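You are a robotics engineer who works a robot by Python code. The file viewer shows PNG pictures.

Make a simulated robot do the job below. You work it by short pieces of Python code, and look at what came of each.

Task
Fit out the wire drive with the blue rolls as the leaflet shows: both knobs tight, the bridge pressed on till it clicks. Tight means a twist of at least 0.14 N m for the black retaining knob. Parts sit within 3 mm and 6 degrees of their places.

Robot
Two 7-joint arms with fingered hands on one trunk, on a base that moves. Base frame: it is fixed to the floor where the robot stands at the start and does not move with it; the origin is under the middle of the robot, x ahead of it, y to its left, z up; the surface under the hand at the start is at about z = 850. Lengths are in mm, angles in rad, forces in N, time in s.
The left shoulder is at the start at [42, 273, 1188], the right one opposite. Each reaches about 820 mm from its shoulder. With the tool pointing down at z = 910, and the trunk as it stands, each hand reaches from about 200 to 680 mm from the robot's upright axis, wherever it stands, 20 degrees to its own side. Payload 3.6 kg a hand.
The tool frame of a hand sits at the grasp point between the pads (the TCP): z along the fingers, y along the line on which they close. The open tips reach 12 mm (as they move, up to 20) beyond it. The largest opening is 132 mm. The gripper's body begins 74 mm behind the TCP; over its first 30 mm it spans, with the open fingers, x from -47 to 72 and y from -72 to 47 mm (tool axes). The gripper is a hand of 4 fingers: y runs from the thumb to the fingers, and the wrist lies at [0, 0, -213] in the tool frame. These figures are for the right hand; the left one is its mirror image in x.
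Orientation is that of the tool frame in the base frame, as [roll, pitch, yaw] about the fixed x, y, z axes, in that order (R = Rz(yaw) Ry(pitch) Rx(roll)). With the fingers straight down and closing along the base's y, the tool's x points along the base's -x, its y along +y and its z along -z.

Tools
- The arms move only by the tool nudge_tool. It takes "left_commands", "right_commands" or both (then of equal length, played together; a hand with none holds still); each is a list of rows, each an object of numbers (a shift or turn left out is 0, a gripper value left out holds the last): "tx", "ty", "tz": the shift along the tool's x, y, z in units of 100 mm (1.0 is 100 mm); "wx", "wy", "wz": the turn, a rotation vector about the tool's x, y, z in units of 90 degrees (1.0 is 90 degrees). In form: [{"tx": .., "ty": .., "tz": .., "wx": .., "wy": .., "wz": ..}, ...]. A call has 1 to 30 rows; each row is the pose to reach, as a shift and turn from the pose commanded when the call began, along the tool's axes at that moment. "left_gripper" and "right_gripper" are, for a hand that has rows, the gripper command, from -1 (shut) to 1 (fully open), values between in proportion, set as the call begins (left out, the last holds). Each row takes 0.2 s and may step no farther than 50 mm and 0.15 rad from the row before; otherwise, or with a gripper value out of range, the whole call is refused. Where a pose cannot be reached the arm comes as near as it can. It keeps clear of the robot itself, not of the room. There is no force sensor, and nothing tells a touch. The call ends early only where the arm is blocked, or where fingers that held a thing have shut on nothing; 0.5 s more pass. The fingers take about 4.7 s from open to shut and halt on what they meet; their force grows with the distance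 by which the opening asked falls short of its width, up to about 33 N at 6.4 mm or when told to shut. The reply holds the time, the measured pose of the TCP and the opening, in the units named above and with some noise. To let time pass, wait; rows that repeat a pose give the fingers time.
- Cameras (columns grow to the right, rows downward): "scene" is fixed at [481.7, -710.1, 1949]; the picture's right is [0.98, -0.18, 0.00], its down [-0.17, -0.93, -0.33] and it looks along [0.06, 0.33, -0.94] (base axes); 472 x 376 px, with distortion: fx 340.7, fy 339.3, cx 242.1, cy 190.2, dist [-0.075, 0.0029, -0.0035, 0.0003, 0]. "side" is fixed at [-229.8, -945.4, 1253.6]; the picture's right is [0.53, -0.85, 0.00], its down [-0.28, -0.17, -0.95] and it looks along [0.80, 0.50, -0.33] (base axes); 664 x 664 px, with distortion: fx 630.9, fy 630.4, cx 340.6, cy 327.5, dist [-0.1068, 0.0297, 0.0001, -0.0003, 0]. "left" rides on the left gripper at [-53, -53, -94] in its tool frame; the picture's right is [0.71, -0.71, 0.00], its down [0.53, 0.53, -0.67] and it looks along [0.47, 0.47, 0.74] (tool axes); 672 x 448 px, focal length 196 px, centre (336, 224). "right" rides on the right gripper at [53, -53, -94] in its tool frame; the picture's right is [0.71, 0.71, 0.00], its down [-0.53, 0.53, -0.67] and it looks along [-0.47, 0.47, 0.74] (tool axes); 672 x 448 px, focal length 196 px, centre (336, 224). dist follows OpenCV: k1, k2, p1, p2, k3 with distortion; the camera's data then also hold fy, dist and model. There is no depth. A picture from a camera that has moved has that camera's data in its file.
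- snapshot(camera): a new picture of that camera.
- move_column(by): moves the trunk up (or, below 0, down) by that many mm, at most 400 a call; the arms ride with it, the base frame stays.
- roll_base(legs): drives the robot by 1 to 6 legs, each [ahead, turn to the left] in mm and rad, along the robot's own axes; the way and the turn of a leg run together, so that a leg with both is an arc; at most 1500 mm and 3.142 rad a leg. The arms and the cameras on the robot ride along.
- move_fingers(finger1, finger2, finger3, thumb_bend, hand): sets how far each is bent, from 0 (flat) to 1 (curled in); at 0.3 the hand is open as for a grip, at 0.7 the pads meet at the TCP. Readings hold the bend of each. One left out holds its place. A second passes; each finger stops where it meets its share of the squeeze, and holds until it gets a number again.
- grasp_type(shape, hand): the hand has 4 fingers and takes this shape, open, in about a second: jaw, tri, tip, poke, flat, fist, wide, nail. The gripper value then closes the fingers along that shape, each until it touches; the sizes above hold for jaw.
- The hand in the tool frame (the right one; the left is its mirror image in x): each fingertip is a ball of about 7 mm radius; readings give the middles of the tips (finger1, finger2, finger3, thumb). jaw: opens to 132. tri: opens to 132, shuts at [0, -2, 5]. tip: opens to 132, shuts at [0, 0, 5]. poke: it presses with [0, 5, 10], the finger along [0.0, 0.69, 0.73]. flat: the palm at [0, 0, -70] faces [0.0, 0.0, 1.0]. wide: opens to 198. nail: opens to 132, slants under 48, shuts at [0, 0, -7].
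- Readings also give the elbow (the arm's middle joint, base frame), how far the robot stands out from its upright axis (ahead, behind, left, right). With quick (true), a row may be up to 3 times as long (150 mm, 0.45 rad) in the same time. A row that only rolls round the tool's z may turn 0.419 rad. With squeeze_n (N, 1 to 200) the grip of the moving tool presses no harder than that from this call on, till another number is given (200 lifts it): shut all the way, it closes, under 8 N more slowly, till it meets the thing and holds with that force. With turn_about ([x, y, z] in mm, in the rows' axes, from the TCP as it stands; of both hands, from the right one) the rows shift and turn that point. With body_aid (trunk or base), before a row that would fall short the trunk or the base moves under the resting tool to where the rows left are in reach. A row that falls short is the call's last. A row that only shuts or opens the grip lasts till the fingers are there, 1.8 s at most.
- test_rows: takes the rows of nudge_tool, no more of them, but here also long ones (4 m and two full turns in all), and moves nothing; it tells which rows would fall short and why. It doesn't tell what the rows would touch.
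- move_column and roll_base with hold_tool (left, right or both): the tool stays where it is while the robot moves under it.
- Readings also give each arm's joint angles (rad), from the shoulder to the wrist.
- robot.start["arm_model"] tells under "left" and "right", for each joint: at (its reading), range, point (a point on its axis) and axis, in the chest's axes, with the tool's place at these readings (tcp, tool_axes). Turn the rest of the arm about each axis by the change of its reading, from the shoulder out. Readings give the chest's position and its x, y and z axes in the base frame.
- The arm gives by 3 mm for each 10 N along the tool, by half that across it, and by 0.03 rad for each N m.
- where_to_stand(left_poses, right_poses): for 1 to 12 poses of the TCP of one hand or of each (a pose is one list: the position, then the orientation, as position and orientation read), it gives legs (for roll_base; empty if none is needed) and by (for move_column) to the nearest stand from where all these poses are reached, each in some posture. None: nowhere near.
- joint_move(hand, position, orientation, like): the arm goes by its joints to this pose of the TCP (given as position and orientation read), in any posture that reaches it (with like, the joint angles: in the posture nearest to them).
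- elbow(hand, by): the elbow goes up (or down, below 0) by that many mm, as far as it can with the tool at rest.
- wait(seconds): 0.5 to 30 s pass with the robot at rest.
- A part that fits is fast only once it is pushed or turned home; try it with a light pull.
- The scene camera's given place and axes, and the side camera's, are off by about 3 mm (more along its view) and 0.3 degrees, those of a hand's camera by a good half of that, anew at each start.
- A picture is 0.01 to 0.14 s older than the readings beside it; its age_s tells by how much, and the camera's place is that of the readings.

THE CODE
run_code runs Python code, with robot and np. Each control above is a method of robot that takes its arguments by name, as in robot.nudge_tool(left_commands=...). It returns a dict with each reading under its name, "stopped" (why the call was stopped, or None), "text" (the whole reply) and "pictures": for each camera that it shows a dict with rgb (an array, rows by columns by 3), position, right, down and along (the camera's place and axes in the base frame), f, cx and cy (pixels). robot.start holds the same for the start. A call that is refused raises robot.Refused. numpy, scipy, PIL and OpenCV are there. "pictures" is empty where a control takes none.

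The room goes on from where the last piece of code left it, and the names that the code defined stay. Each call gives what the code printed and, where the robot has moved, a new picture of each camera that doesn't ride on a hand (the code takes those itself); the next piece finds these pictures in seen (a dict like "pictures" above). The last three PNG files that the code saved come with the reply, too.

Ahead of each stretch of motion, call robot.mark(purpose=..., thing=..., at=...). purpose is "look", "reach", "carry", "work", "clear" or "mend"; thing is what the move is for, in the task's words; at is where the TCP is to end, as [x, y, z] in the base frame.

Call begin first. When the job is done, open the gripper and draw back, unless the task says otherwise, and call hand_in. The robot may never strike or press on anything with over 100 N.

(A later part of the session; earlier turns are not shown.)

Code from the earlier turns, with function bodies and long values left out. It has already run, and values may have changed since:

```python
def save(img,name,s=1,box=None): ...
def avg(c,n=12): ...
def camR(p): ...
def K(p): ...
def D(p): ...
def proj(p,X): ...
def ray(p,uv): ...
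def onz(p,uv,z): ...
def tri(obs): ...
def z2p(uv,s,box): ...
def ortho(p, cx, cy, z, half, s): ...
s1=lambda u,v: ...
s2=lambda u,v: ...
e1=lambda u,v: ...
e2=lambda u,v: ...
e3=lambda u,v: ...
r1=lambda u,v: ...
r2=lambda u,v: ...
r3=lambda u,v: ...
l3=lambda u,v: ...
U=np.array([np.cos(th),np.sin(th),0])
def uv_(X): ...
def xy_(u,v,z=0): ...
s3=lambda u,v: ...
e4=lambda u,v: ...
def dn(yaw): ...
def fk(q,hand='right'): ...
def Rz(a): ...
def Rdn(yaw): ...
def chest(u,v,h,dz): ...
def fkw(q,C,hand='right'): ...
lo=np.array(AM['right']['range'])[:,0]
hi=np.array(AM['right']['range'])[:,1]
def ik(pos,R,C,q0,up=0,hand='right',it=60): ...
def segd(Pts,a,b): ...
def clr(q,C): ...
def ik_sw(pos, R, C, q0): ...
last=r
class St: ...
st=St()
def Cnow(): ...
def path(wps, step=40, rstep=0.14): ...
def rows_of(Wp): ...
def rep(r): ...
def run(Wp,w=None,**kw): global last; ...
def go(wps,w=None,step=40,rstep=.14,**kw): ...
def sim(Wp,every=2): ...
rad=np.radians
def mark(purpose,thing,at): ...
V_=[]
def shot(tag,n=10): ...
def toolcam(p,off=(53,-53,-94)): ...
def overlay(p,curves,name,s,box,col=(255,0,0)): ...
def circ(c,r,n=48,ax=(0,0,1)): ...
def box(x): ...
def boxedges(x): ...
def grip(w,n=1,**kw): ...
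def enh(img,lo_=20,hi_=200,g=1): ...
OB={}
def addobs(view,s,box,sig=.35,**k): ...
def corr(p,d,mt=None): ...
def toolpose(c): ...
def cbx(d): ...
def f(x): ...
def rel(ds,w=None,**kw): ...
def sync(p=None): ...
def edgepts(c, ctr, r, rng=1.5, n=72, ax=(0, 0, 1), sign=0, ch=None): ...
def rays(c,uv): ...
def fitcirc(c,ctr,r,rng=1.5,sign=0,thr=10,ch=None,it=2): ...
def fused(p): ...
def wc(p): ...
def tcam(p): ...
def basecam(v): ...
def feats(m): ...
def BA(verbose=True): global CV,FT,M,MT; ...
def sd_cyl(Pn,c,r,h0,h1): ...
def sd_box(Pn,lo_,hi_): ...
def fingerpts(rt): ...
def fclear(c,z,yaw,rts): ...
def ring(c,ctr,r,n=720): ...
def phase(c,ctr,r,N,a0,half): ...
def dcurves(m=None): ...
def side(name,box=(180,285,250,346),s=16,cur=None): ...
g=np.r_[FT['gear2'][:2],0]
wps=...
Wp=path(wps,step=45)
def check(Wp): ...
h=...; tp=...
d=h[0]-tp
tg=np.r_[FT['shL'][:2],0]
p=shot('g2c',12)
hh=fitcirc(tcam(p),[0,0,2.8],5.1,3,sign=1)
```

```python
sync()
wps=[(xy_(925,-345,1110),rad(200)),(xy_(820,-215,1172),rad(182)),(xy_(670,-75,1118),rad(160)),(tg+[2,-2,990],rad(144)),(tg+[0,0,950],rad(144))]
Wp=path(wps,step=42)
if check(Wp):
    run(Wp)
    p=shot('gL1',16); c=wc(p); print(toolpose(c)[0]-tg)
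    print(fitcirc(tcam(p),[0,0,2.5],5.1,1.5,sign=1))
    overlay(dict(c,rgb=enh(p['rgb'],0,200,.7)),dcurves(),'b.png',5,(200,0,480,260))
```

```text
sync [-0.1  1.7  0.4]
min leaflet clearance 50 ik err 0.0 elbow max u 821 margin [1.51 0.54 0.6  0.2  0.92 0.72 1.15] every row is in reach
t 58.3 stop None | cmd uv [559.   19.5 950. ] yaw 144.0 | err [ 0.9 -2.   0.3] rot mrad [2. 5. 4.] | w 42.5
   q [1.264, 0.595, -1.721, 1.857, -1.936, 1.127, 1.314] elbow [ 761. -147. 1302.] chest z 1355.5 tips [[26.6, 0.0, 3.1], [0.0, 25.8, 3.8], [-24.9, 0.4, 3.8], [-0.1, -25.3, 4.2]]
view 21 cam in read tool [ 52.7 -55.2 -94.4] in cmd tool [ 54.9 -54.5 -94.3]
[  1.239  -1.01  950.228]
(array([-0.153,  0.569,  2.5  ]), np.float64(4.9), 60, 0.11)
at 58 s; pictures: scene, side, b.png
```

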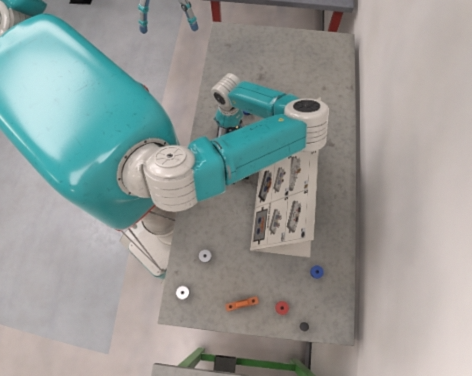

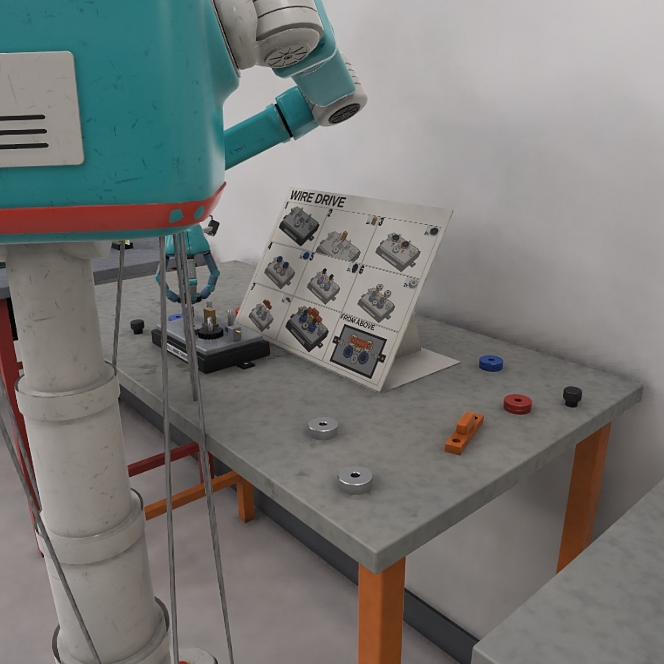

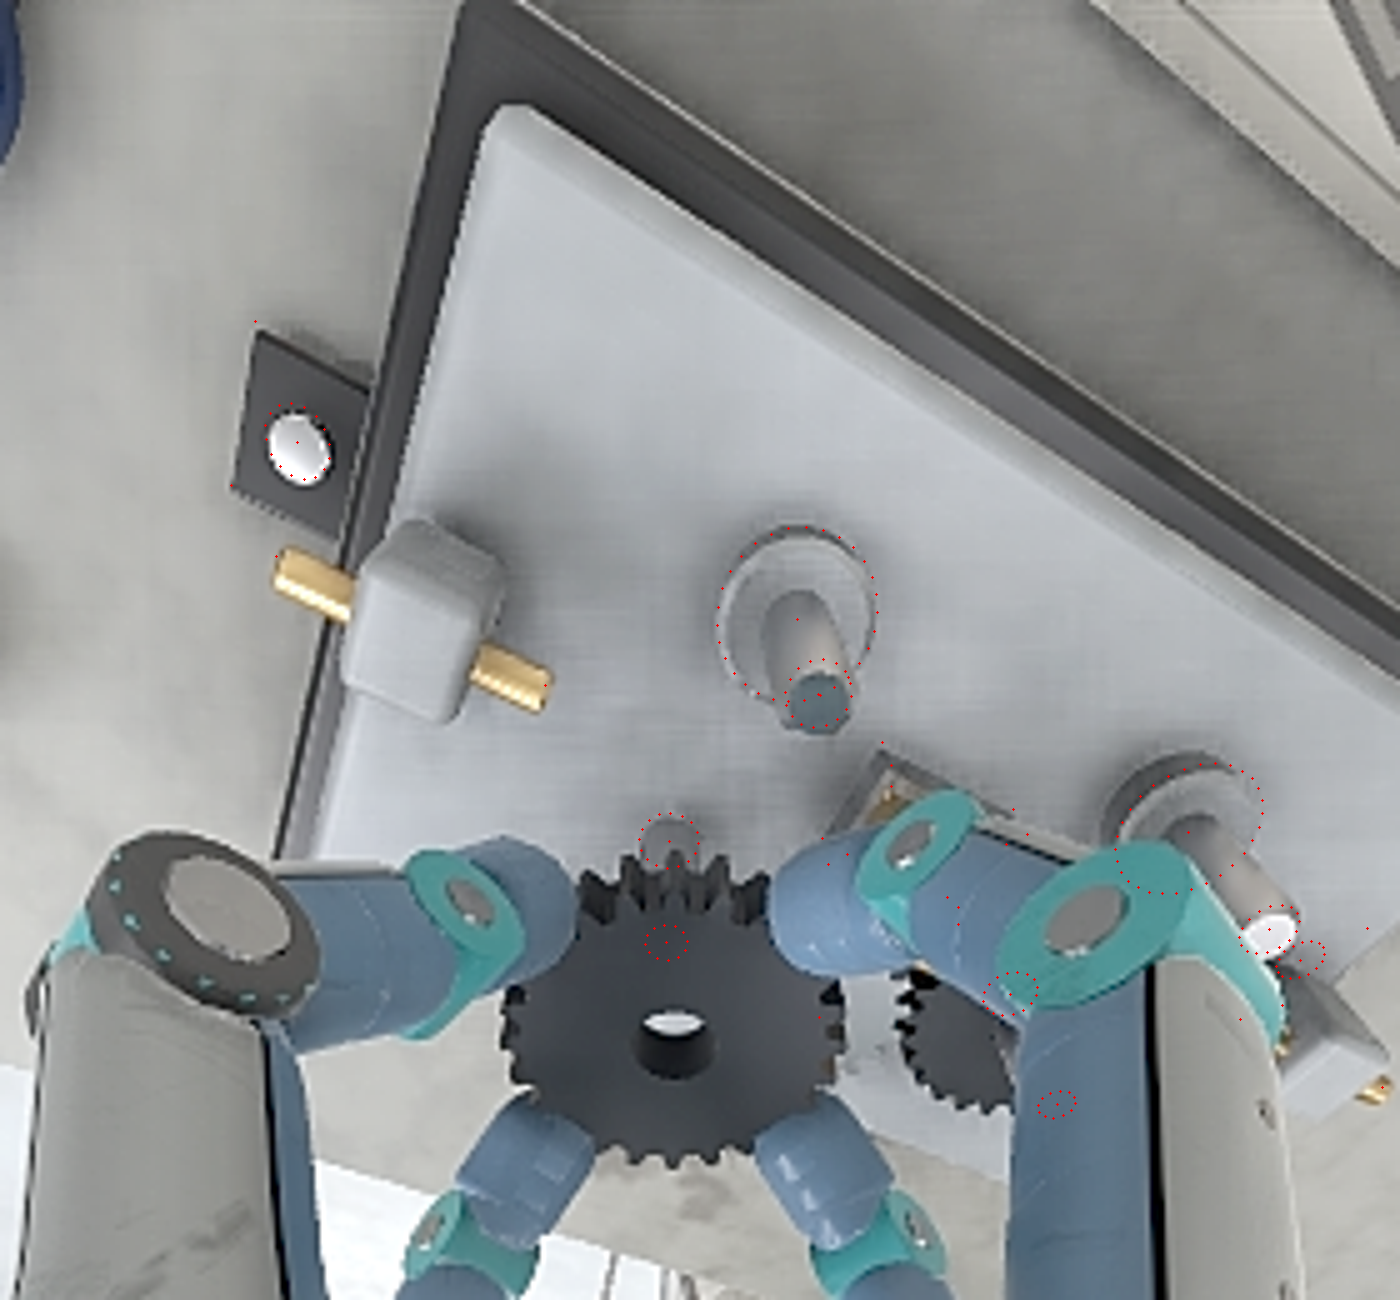

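```python
addobs(21,5,(200,0),.4,pinL=(818,703),pinR=(1270,934),colL=(797,623),boltL=(299,449),lugFL=(257,331),lugNL=(231,487),noL=(278,565),niL=(548,692),bFL=(882,750))
addobs(21,5,(200,0),.6,sbL=(670,846))
BA(False); print({k:round(float(M[k]),2) for k in 'X Y Z pu pv ph ch su sv sh gu tz hg hb hs hk hr'.split()},MT)
tp,tR=toolpose(CV[21]); tc=tcam(V_[21]); hole=onz(tc,z2p((674.5,1045),5,(200,0)),2.8); print(hole)
gb=tp+tR@(hole+[0,0,10]); d=FT['shL']-gb; print(tp,d)
st.p=tp.copy()
rel([(d[0]*.7,d[1]*.7,d[2]+10),(d[0],d[1],d[2]+4),(d[0],d[1],d[2]+1),(d[0],d[1],d[2]-2),(d[0],d[1],d[2]-4.5),(d[0],d[1],d[2]-7)])
p=shot('gL2',16); c=wc(p); print(toolpose(c)[0])
save(enh(p['rgb'],0,200,.7),'b.png',10,(275,125,395,245))
```

```text
{'X': 551.43, 'Y': -179.54, 'Z': 890.26, 'pu': 20.41, 'pv': 35.84, 'ph': 37.73, 'ch': 8.18, 'su': -20.77, 'sv': 36.0, 'sh': 31.75, 'gu': -33.94, 'tz': 851.8, 'hg': 861.18, 'hb': 863.75, 'hs': 863.18, 'hk': 874.0, 'hr': 861.05} [ 0.789  0.709 -0.084  5.838 -0.916 -0.411 -0.59 ]
[0.208 0.035 2.8  ]
[ 543.59  -139.961  950.021] [ -1.949   0.953 -15.205]
t 60.0 stop None | cmd uv [558.9  19.6 927.8] yaw 144.0 | err [-0.8  0.7 -0.1] rot mrad [2. 5. 4.] | w 42.2
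   q [1.223, 0.56, -1.738, 1.805, -1.974, 1.105, 1.309] elbow [ 751. -146. 1279.] chest z 1355.4 tips [[26.6, 0.0, 3.1], [0.0, 25.8, 3.8], [-24.9, 0.4, 3.8], [-0.1, -25.3, 4.2]]
view 22 cam in read tool [ 53.7 -52.4 -94.8] in cmd tool [ 52.9 -52.9 -94.3]
[ 540.771 -138.694  927.797]
at 60 s; pictures: scene, side, b.png
```

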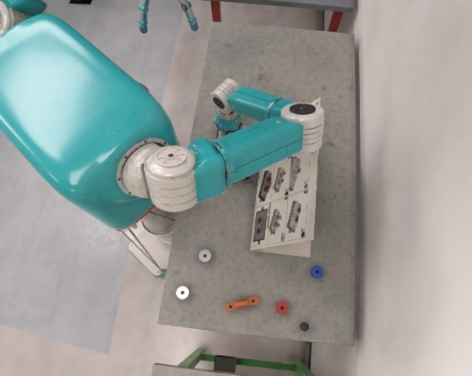

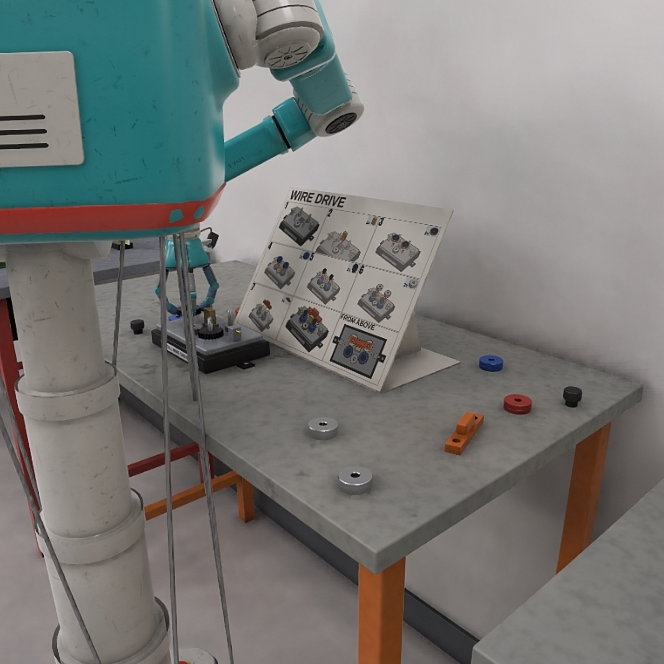

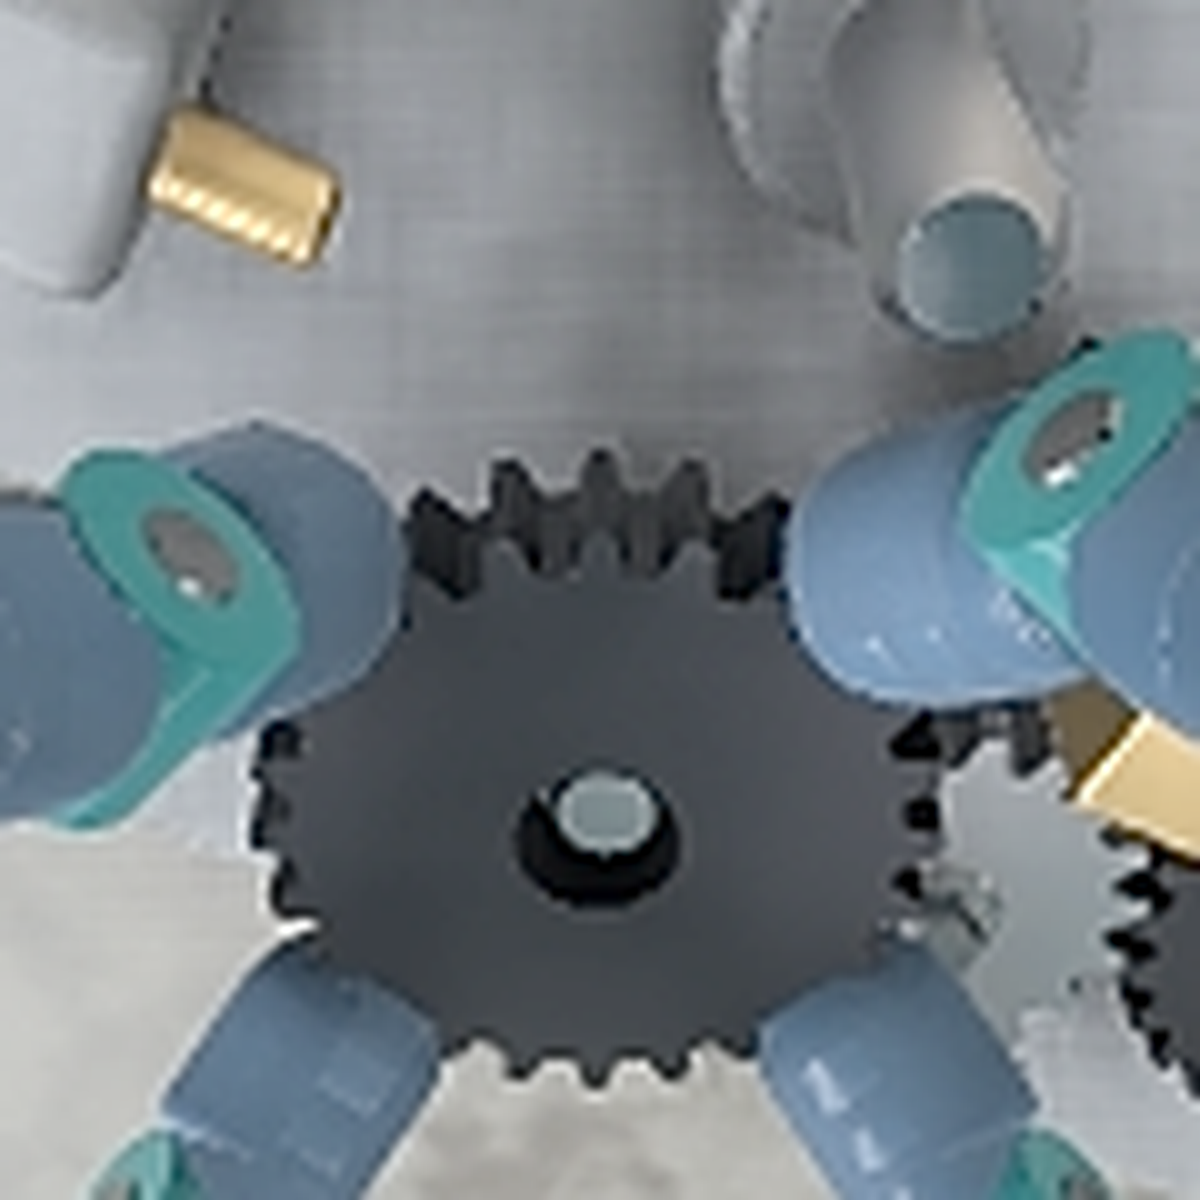

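```python
addobs(22,10,(275,125),.4,pinL=(972,268),shL=(606,812),niL=(328,222))
BA(False); tp,tR=toolpose(CV[22]); gb=tp+tR@(hole+[0,0,10]); d=FT['shL']-gb; print(tp,d)
st.p=tp.copy(); dz=919.5-tp[2]
rel([(d[0]*.6,d[1]*.6,dz*k/3) for k in (1,2,3)])
p=shot('gL3',10); save(enh(p['rgb'],0,200,.7),'b.png',8,(275,125,395,245))
```

```text
[ 540.9   -138.726  927.579] [ 0.726 -0.31   7.534]
t 61.1 stop None | cmd uv [558.5  19.6 919.5] yaw 144.0 | err [-1.   0.1  6.1] rot mrad [6. 3. 3.] | w 42.7
   q [1.22, 0.557, -1.737, 1.794, -1.977, 1.103, 1.306] elbow [ 752. -145. 1278.] chest z 1355.5 tips [[26.6, 0.0, 3.1], [0.0, 25.8, 3.8], [-24.9, 0.4, 3.8], [-0.1, -25.3, 4.2]]
view 23 cam in read tool [ 53.7 -53.7 -95.9] in cmd tool [  53.2  -53.1 -101.8]
at 61 s; pictures: scene, side, b.png
```

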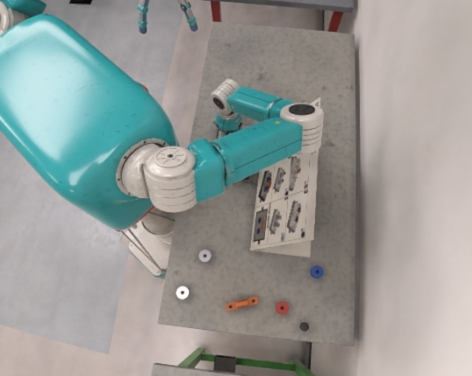

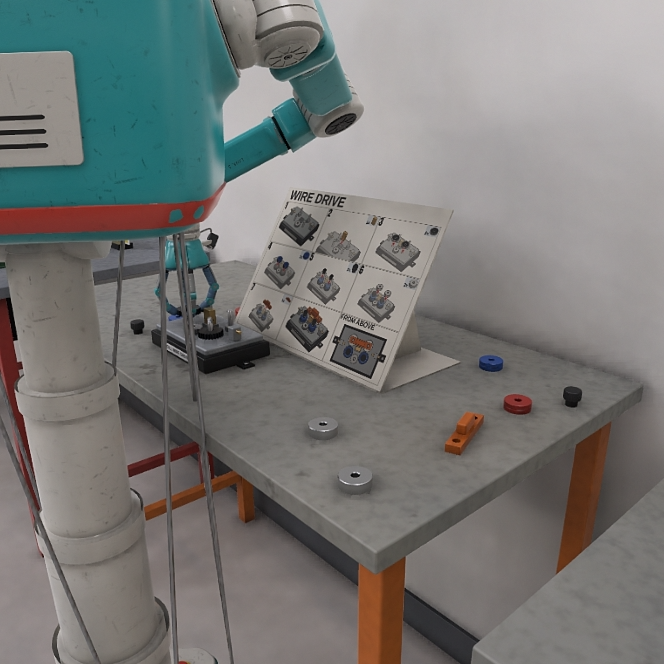

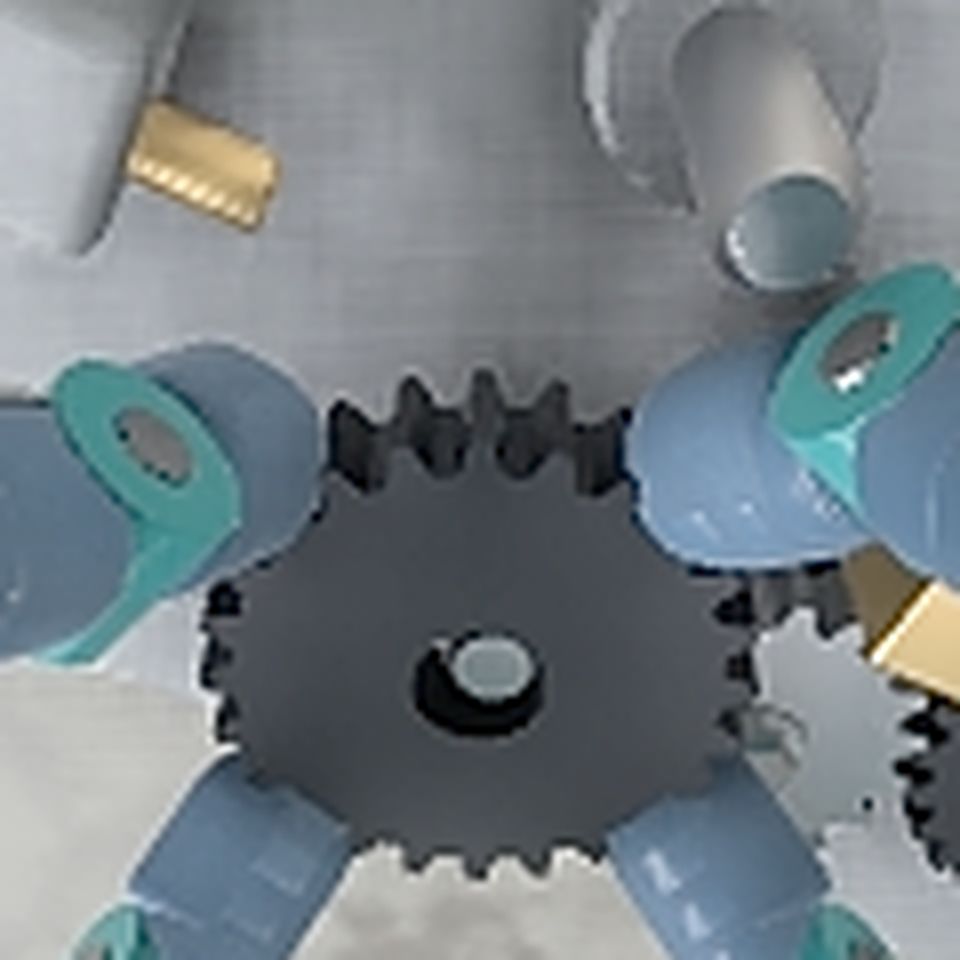

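```python
addobs(23,8,(275,125),.4,pinL=(790,232),shL=(492,668),niL=(268,194))
BA(False); tp,tR=toolpose(CV[23]); hole=onz(tc,z2p((479,681),8,(275,125)),1.6); print(hole); gb=tp+tR@(hole+[0,0,10]); d=FT['shL']-gb; print(tp,d,st.p)
mark('mend','black gear',st.p+[d[0],d[1],0])
rel([(0,0,3),(d[0]*.5,d[1]*.5,5.3),(d[0],d[1],5.3)])
p=shot('gL4',10); save(enh(p['rgb'],0,200,.7),'b.png',8,(275,125,395,245))
```

```text
[ 0.234 -0.004  1.6  ]
[ 541.084 -138.211  925.857] [ 0.432 -0.952  8.32 ] [ 541.336 -138.912  919.5  ]
t 62.3 stop None | cmd uv [559.2  18.8 924.8] yaw 144.0 | err [ 0.8 -0.1 -1.4] rot mrad [4. 5. 2.] | w 42.4
   q [1.216, 0.564, -1.738, 1.798, -1.977, 1.101, 1.304] elbow [ 752. -147. 1278.] chest z 1356.2 tips [[26.6, 0.0, 3.1], [0.0, 25.8, 3.8], [-24.9, 0.4, 3.8], [-0.1, -25.3, 4.2]]
view 24 cam in read tool [ 53.2 -52.8 -95.8] in cmd tool [ 54.4 -53.2 -94.1]
at 62 s; pictures: scene, side, b.png
```

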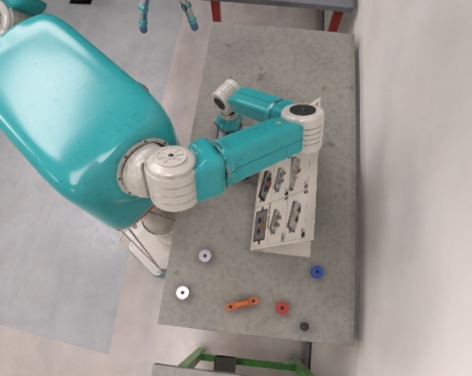

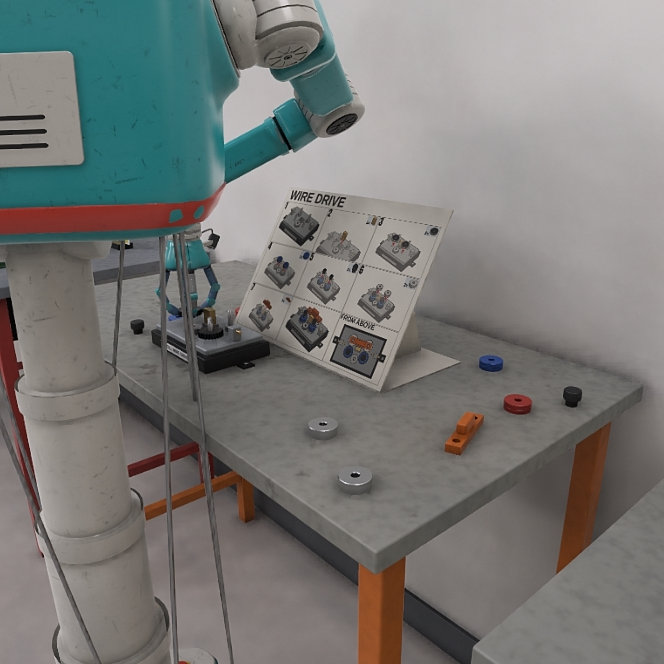

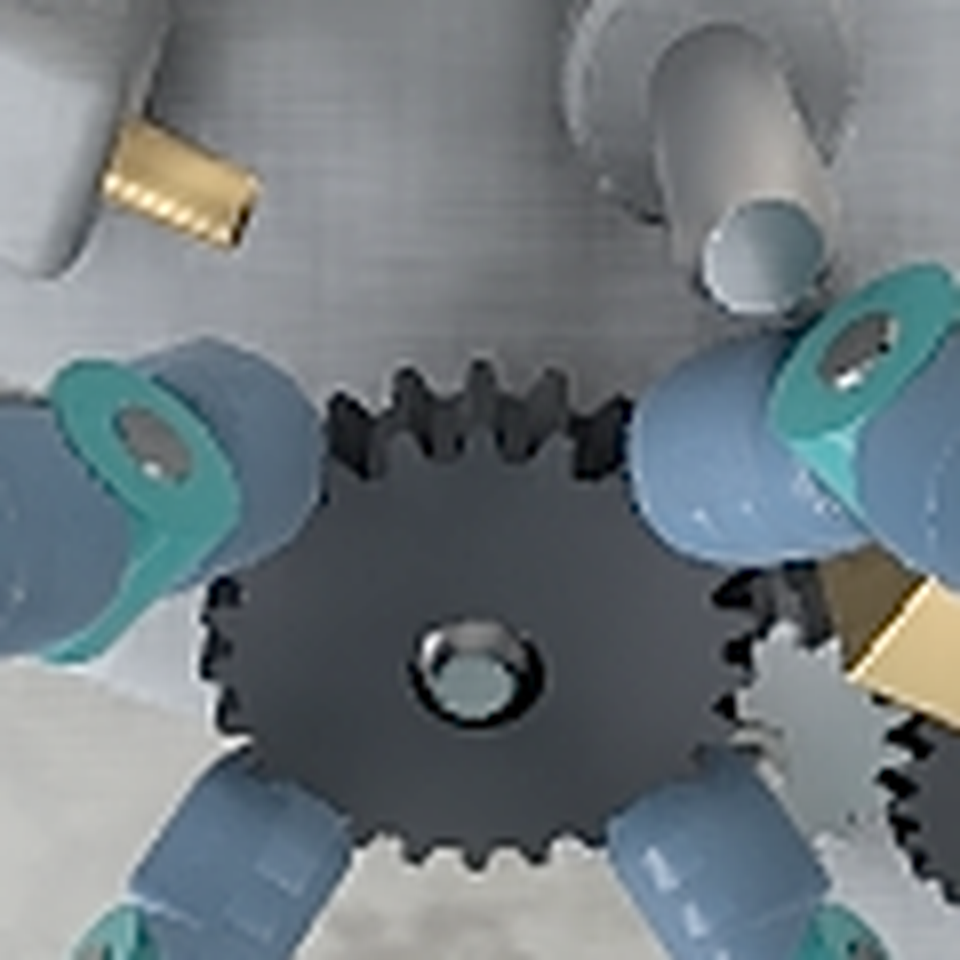

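```python
mark('carry','black gear',st.p+[0,0,-4.5])
rel([(0,0,-2),(0,0,-4.5)])
if last['right_position'][2]-st.p[2]<2:
    mark('clear','black gear',st.p+[0,0,40])
    rel([(0,0,0),(0,0,0),(0,0,1),(0,0,5),(0,0,18),(0,0,40)],w=49)
p=shot('gL5',16); c=wc(p); print(toolpose(c)[0])
overlay(dict(c,rgb=enh(p['rgb'],0,200,.7)),[circ(FT['sbL']+[0,0,10],21.8)],'b.png',8,(270,100,410,220))
save(p['rgb'],'c.png',2)
side('a.png',box=(160,285,250,346),s=12,cur=[circ(FT['sbL']+[0,0,10],21.8),circ(FT['sbL'],21.8)]);
```

```text
t 63.2 stop None | cmd uv [559.2  18.8 920.3] yaw 144.0 | err [-0.2 -0.1 -0.2] rot mrad [2. 6. 3.] | w 42.4
   q [1.21, 0.557, -1.742, 1.785, -1.983, 1.096, 1.299] elbow [ 750. -146. 1274.] chest z 1356.2 tips [[26.6, 0.0, 3.1], [0.0, 25.8, 3.8], [-24.9, 0.4, 3.8], [-0.1, -25.3, 4.2]]
t 65.3 stop None | cmd uv [559.2  18.8 960.3] yaw 144.0 | err [-0.3 -0.5  1.4] rot mrad [4. 5. 1.] | w 48.3
   q [1.271, 0.611, -1.698, 1.888, -1.929, 1.154, 1.323] elbow [ 759. -151. 1301.] chest z 1356.2 tips [[31.2, -0.8, 4.8], [0.2, 31.2, 5.1], [-31.2, -0.1, 4.4], [-0.8, -31.5, 4.7]]
view 25 cam in read tool [ 52.4 -52.7 -94.8] in cmd tool [ 53.  -52.1 -95.9]
[ 540.968 -140.392  961.87 ]
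at 65 s; pictures: scene, side, b.png, c.png, a.png
```

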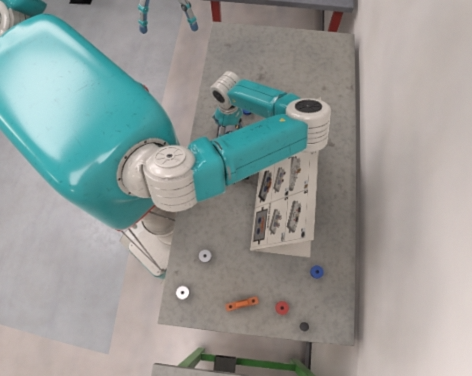

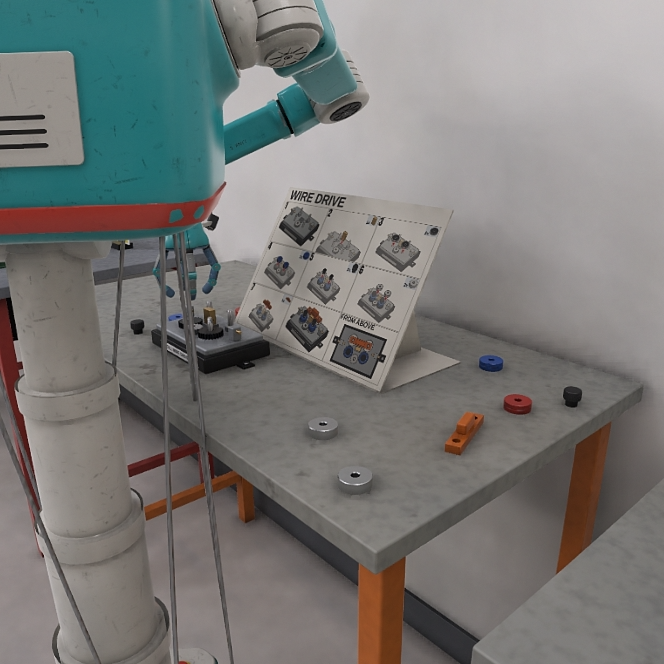

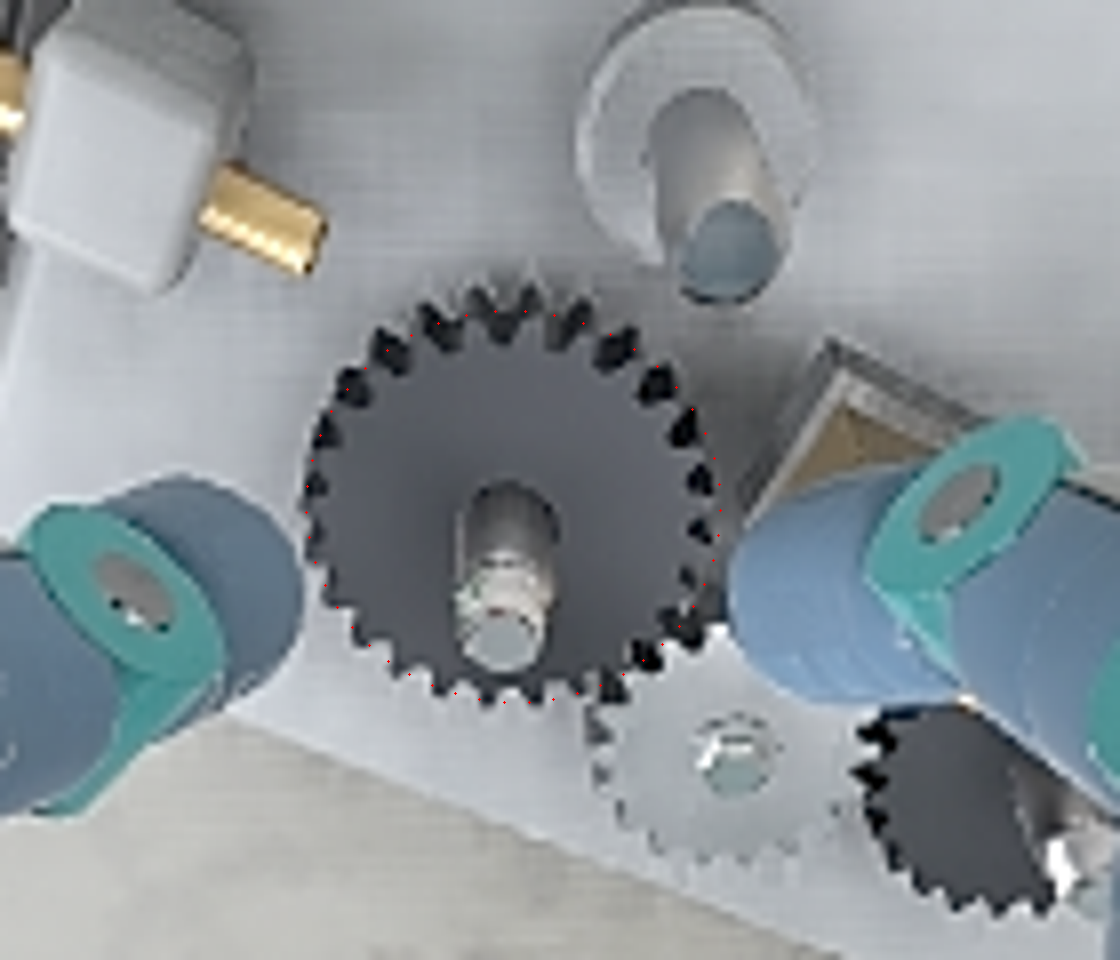

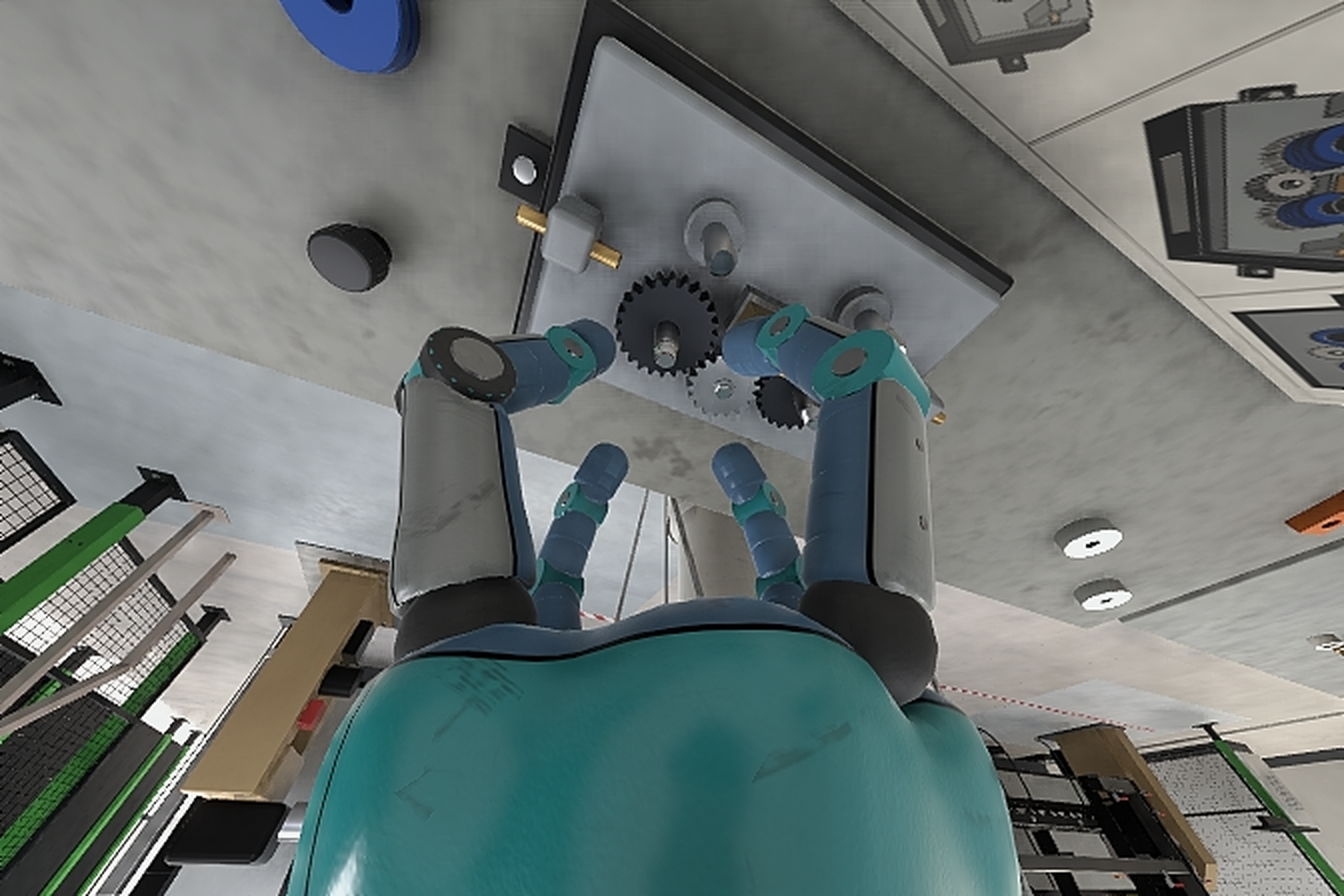

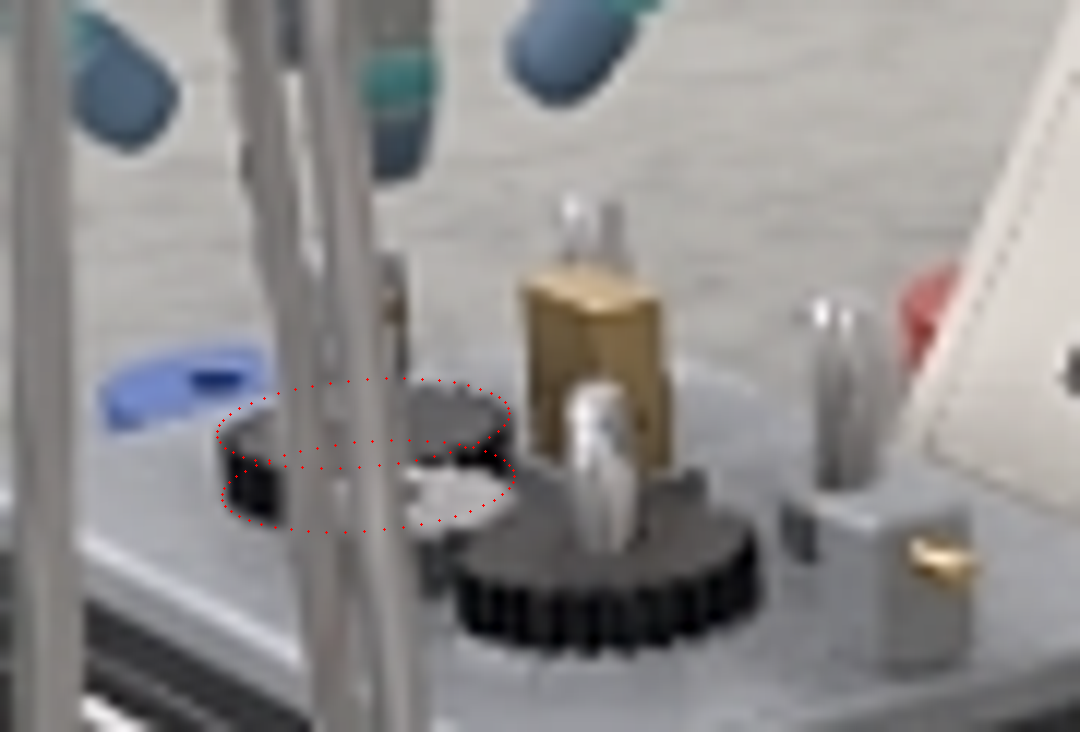

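```python
addobs(25,8,(270,100),.4,pinL=(728,250),shL=(500,639),niL=(319,249),pinion=(735,766),oFL=(841,369),bFL=(833,339))
addobs(25,2,(0,0),.6,boltL=(524,169),knob1=(341,262),sil1=(1093,543),sil2=(1106,599))
c1=CV[1]; hb1=fitcirc(c1,FT['blue1'],5.1,3,sign=1); print(hb1, fitcirc(c1,hb1[0],20,2,sign=0)); OB[1]['blue1']=(proj(c1,hb1[0])[0],.3)
BA(False); print(FT['blue1'],FT['knob1'])
st.p=toolpose(CV[25])[0]
g=np.r_[FT['blue1'][:2],0]
Wp=path([(xy_(590,120,950),st.yaw),(g+[0,0,890],st.yaw)],step=35)
if check(np.vstack([Wp,np.r_[g+[0,0,864],st.yaw]])):
    mark('reach','blue roll',g+[0,0,864]); run(Wp,w=56)
    p=shot('b1a',12); c=wc(p); tp=toolpose(c)[0]; h=fitcirc(c,FT['blue1'],5.1,3,sign=1); print(tp,h,h[0]-tp)
    save(enh(p['rgb'],0,200),'a.png',7,(250,125,425,280))
```

```text
(array([624.061, -18.658, 863.916]), np.float64(5.44), 72, 0.17) (array([624.026, -18.789, 863.916]), np.float64(19.65), 65, 0.19)
[624.164 -18.463 864.199] [539.024   5.202 874.237]
min leaflet clearance 75 ik err 0.0 elbow max u 756 margin [1.68 0.55 0.87 0.69 0.96 0.86 1.72] every row is in reach
t 67.1 stop None | cmd uv [604.  158.5 890. ] yaw 144.0 | err [ 0.3  0.7 -0.8] rot mrad [-4.  0.  4.] | w 55.1
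   q [1.201, 0.201, -1.634, 0.913, -1.688, 1.075, 0.698] elbow [ 664.  -85. 1242.] chest z 1357.6 tips [[34.2, 0.2, 5.2], [0.1, 35.6, 5.1], [-34.6, 0.4, 5.4], [-0.1, -35.5, 4.2]]
view 26 cam in read tool [ 52.5 -52.7 -95.1] in cmd tool [ 51.9 -54.  -94.2]
[623.961 -17.763 889.527] (array([624.982, -18.542, 864.199]), np.float64(5.4), 72, 0.14) [  1.021  -0.779 -25.328]
at 67 s; pictures: scene, side, a.png
```

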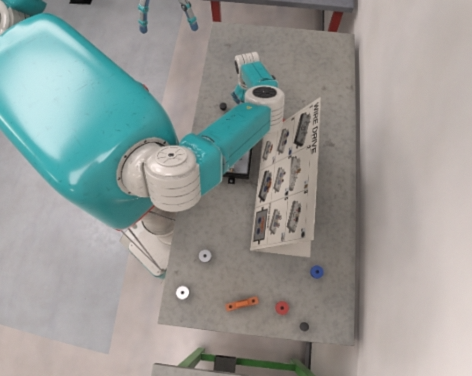

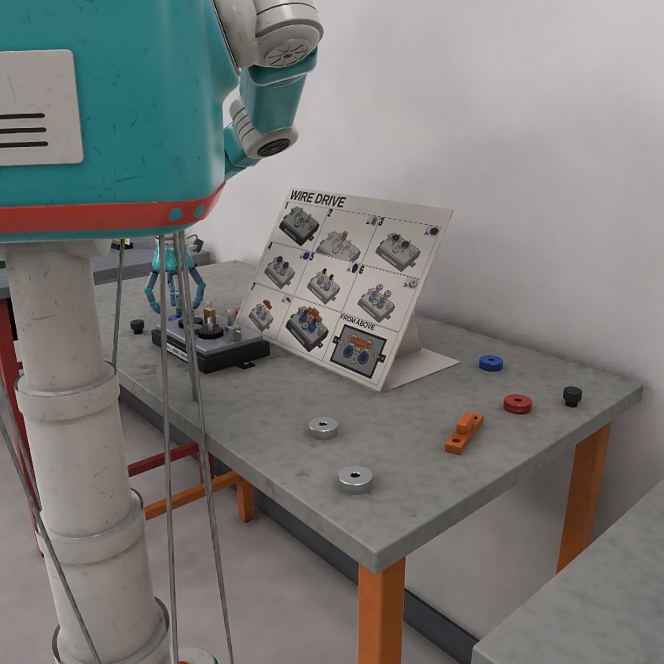

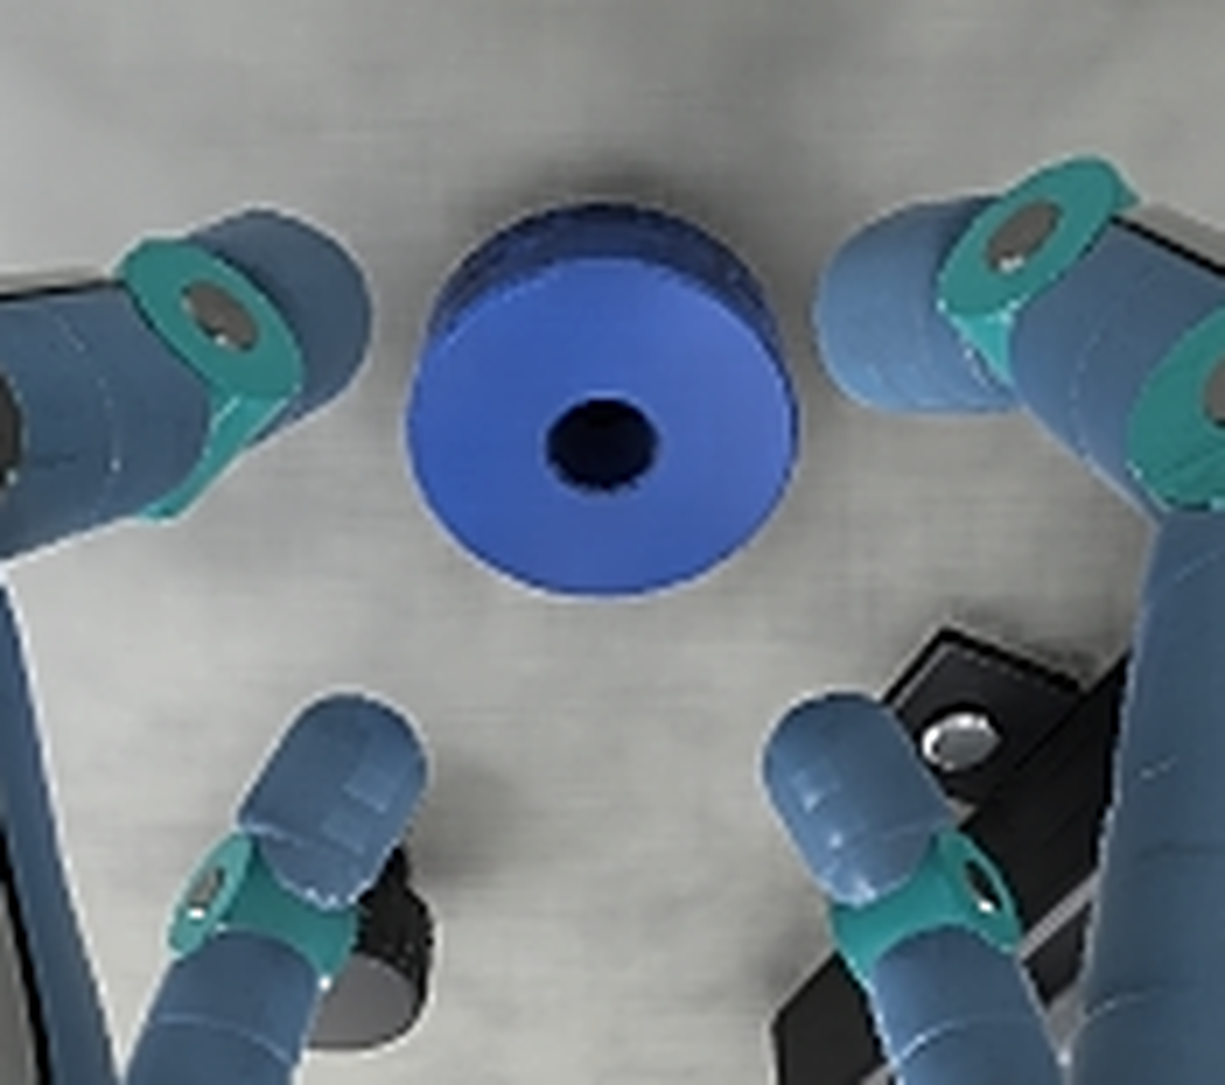

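```python
st.p=tp.copy(); d=h[0]-tp
go([(st.p+[d[0],d[1],d[2]+1],st.yaw)],step=13)
grip(31,squeeze_n=15)
p=shot('b1b',8); hh=fitcirc(tcam(p),[0,0,1],5.3,3,sign=1); print(hh)
save(enh(p['rgb'],0,200),'a.png',5,(250,125,425,280))
tg=np.r_[FT['shL'][:2],0]
if 34<last['right_width']<43 and np.linalg.norm(hh[0][:2])<3:
    mark('carry','blue roll',tg+[0,0,920])
    go([(st.p+[0,0,50],st.yaw),(xy_(592,115,955),st.yaw),(tg+[3,8,960],st.yaw),(tg+[0,0,950],st.yaw)],step=30)
    p=shot('bL1',16); c=wc(p); print(toolpose(c)[0]-tg)
    overlay(dict(c,rgb=enh(p['rgb'],0,200,.7)),dcurves(),'b.png',5,(200,0,480,260))
```

```text
t 67.9 stop None | cmd uv [604.8 158.7 865.2] yaw 144.0 | err [ 0.7 -0.4 -0.7] rot mrad [-2. -1.  2.] | w 55.1
   q [1.157, 0.141, -1.639, 0.792, -1.688, 1.042, 0.637] elbow [ 649.  -87. 1228.] chest z 1357.6 tips [[34.2, 0.2, 5.2], [0.1, 35.6, 5.1], [-34.6, 0.4, 5.4], [-0.1, -35.5, 4.2]]
t 68.8 stop None | cmd uv [604.8 158.7 865.2] yaw 144.0 | err [ 1.  -0.5 -0.9] rot mrad [-2. -1.  4.] | w 38.0
   q [1.157, 0.141, -1.639, 0.794, -1.689, 1.042, 0.639] elbow [ 649.  -87. 1228.] chest z 1357.6 tips [[24.5, 0.5, 4.1], [0.1, 23.9, 3.8], [-22.4, 0.0, 4.5], [0.0, -24.3, 3.8]]
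view 27 cam in read tool [ 51.9 -54.3 -94.4] in cmd tool [ 52.6 -54.9 -93.5]
(array([-0.41 ,  0.647,  1.   ]), np.float64(5.63), 72, 0.14)
t 71.0 stop None | cmd uv [558.9  19.5 950. ] yaw 144.0 | err [ 0.5  1.3 -0.6] rot mrad [-1. -0.  4.] | w 37.0
   q [1.257, 0.579, -1.716, 1.843, -1.943, 1.14, 1.316] elbow [ 752. -147. 1292.] chest z 1357.6 tips [[24.5, 0.5, 4.1], [0.1, 23.9, 3.8], [-22.4, 0.0, 4.5], [-0.3, -22.5, 5.3]]
view 28 cam in read tool [ 53.2 -53.6 -94.4] in cmd tool [ 52.5 -55.2 -93.8]
[  0.539   1.497 949.334]
at 71 s; pictures: scene, side, a.png, b.png
```

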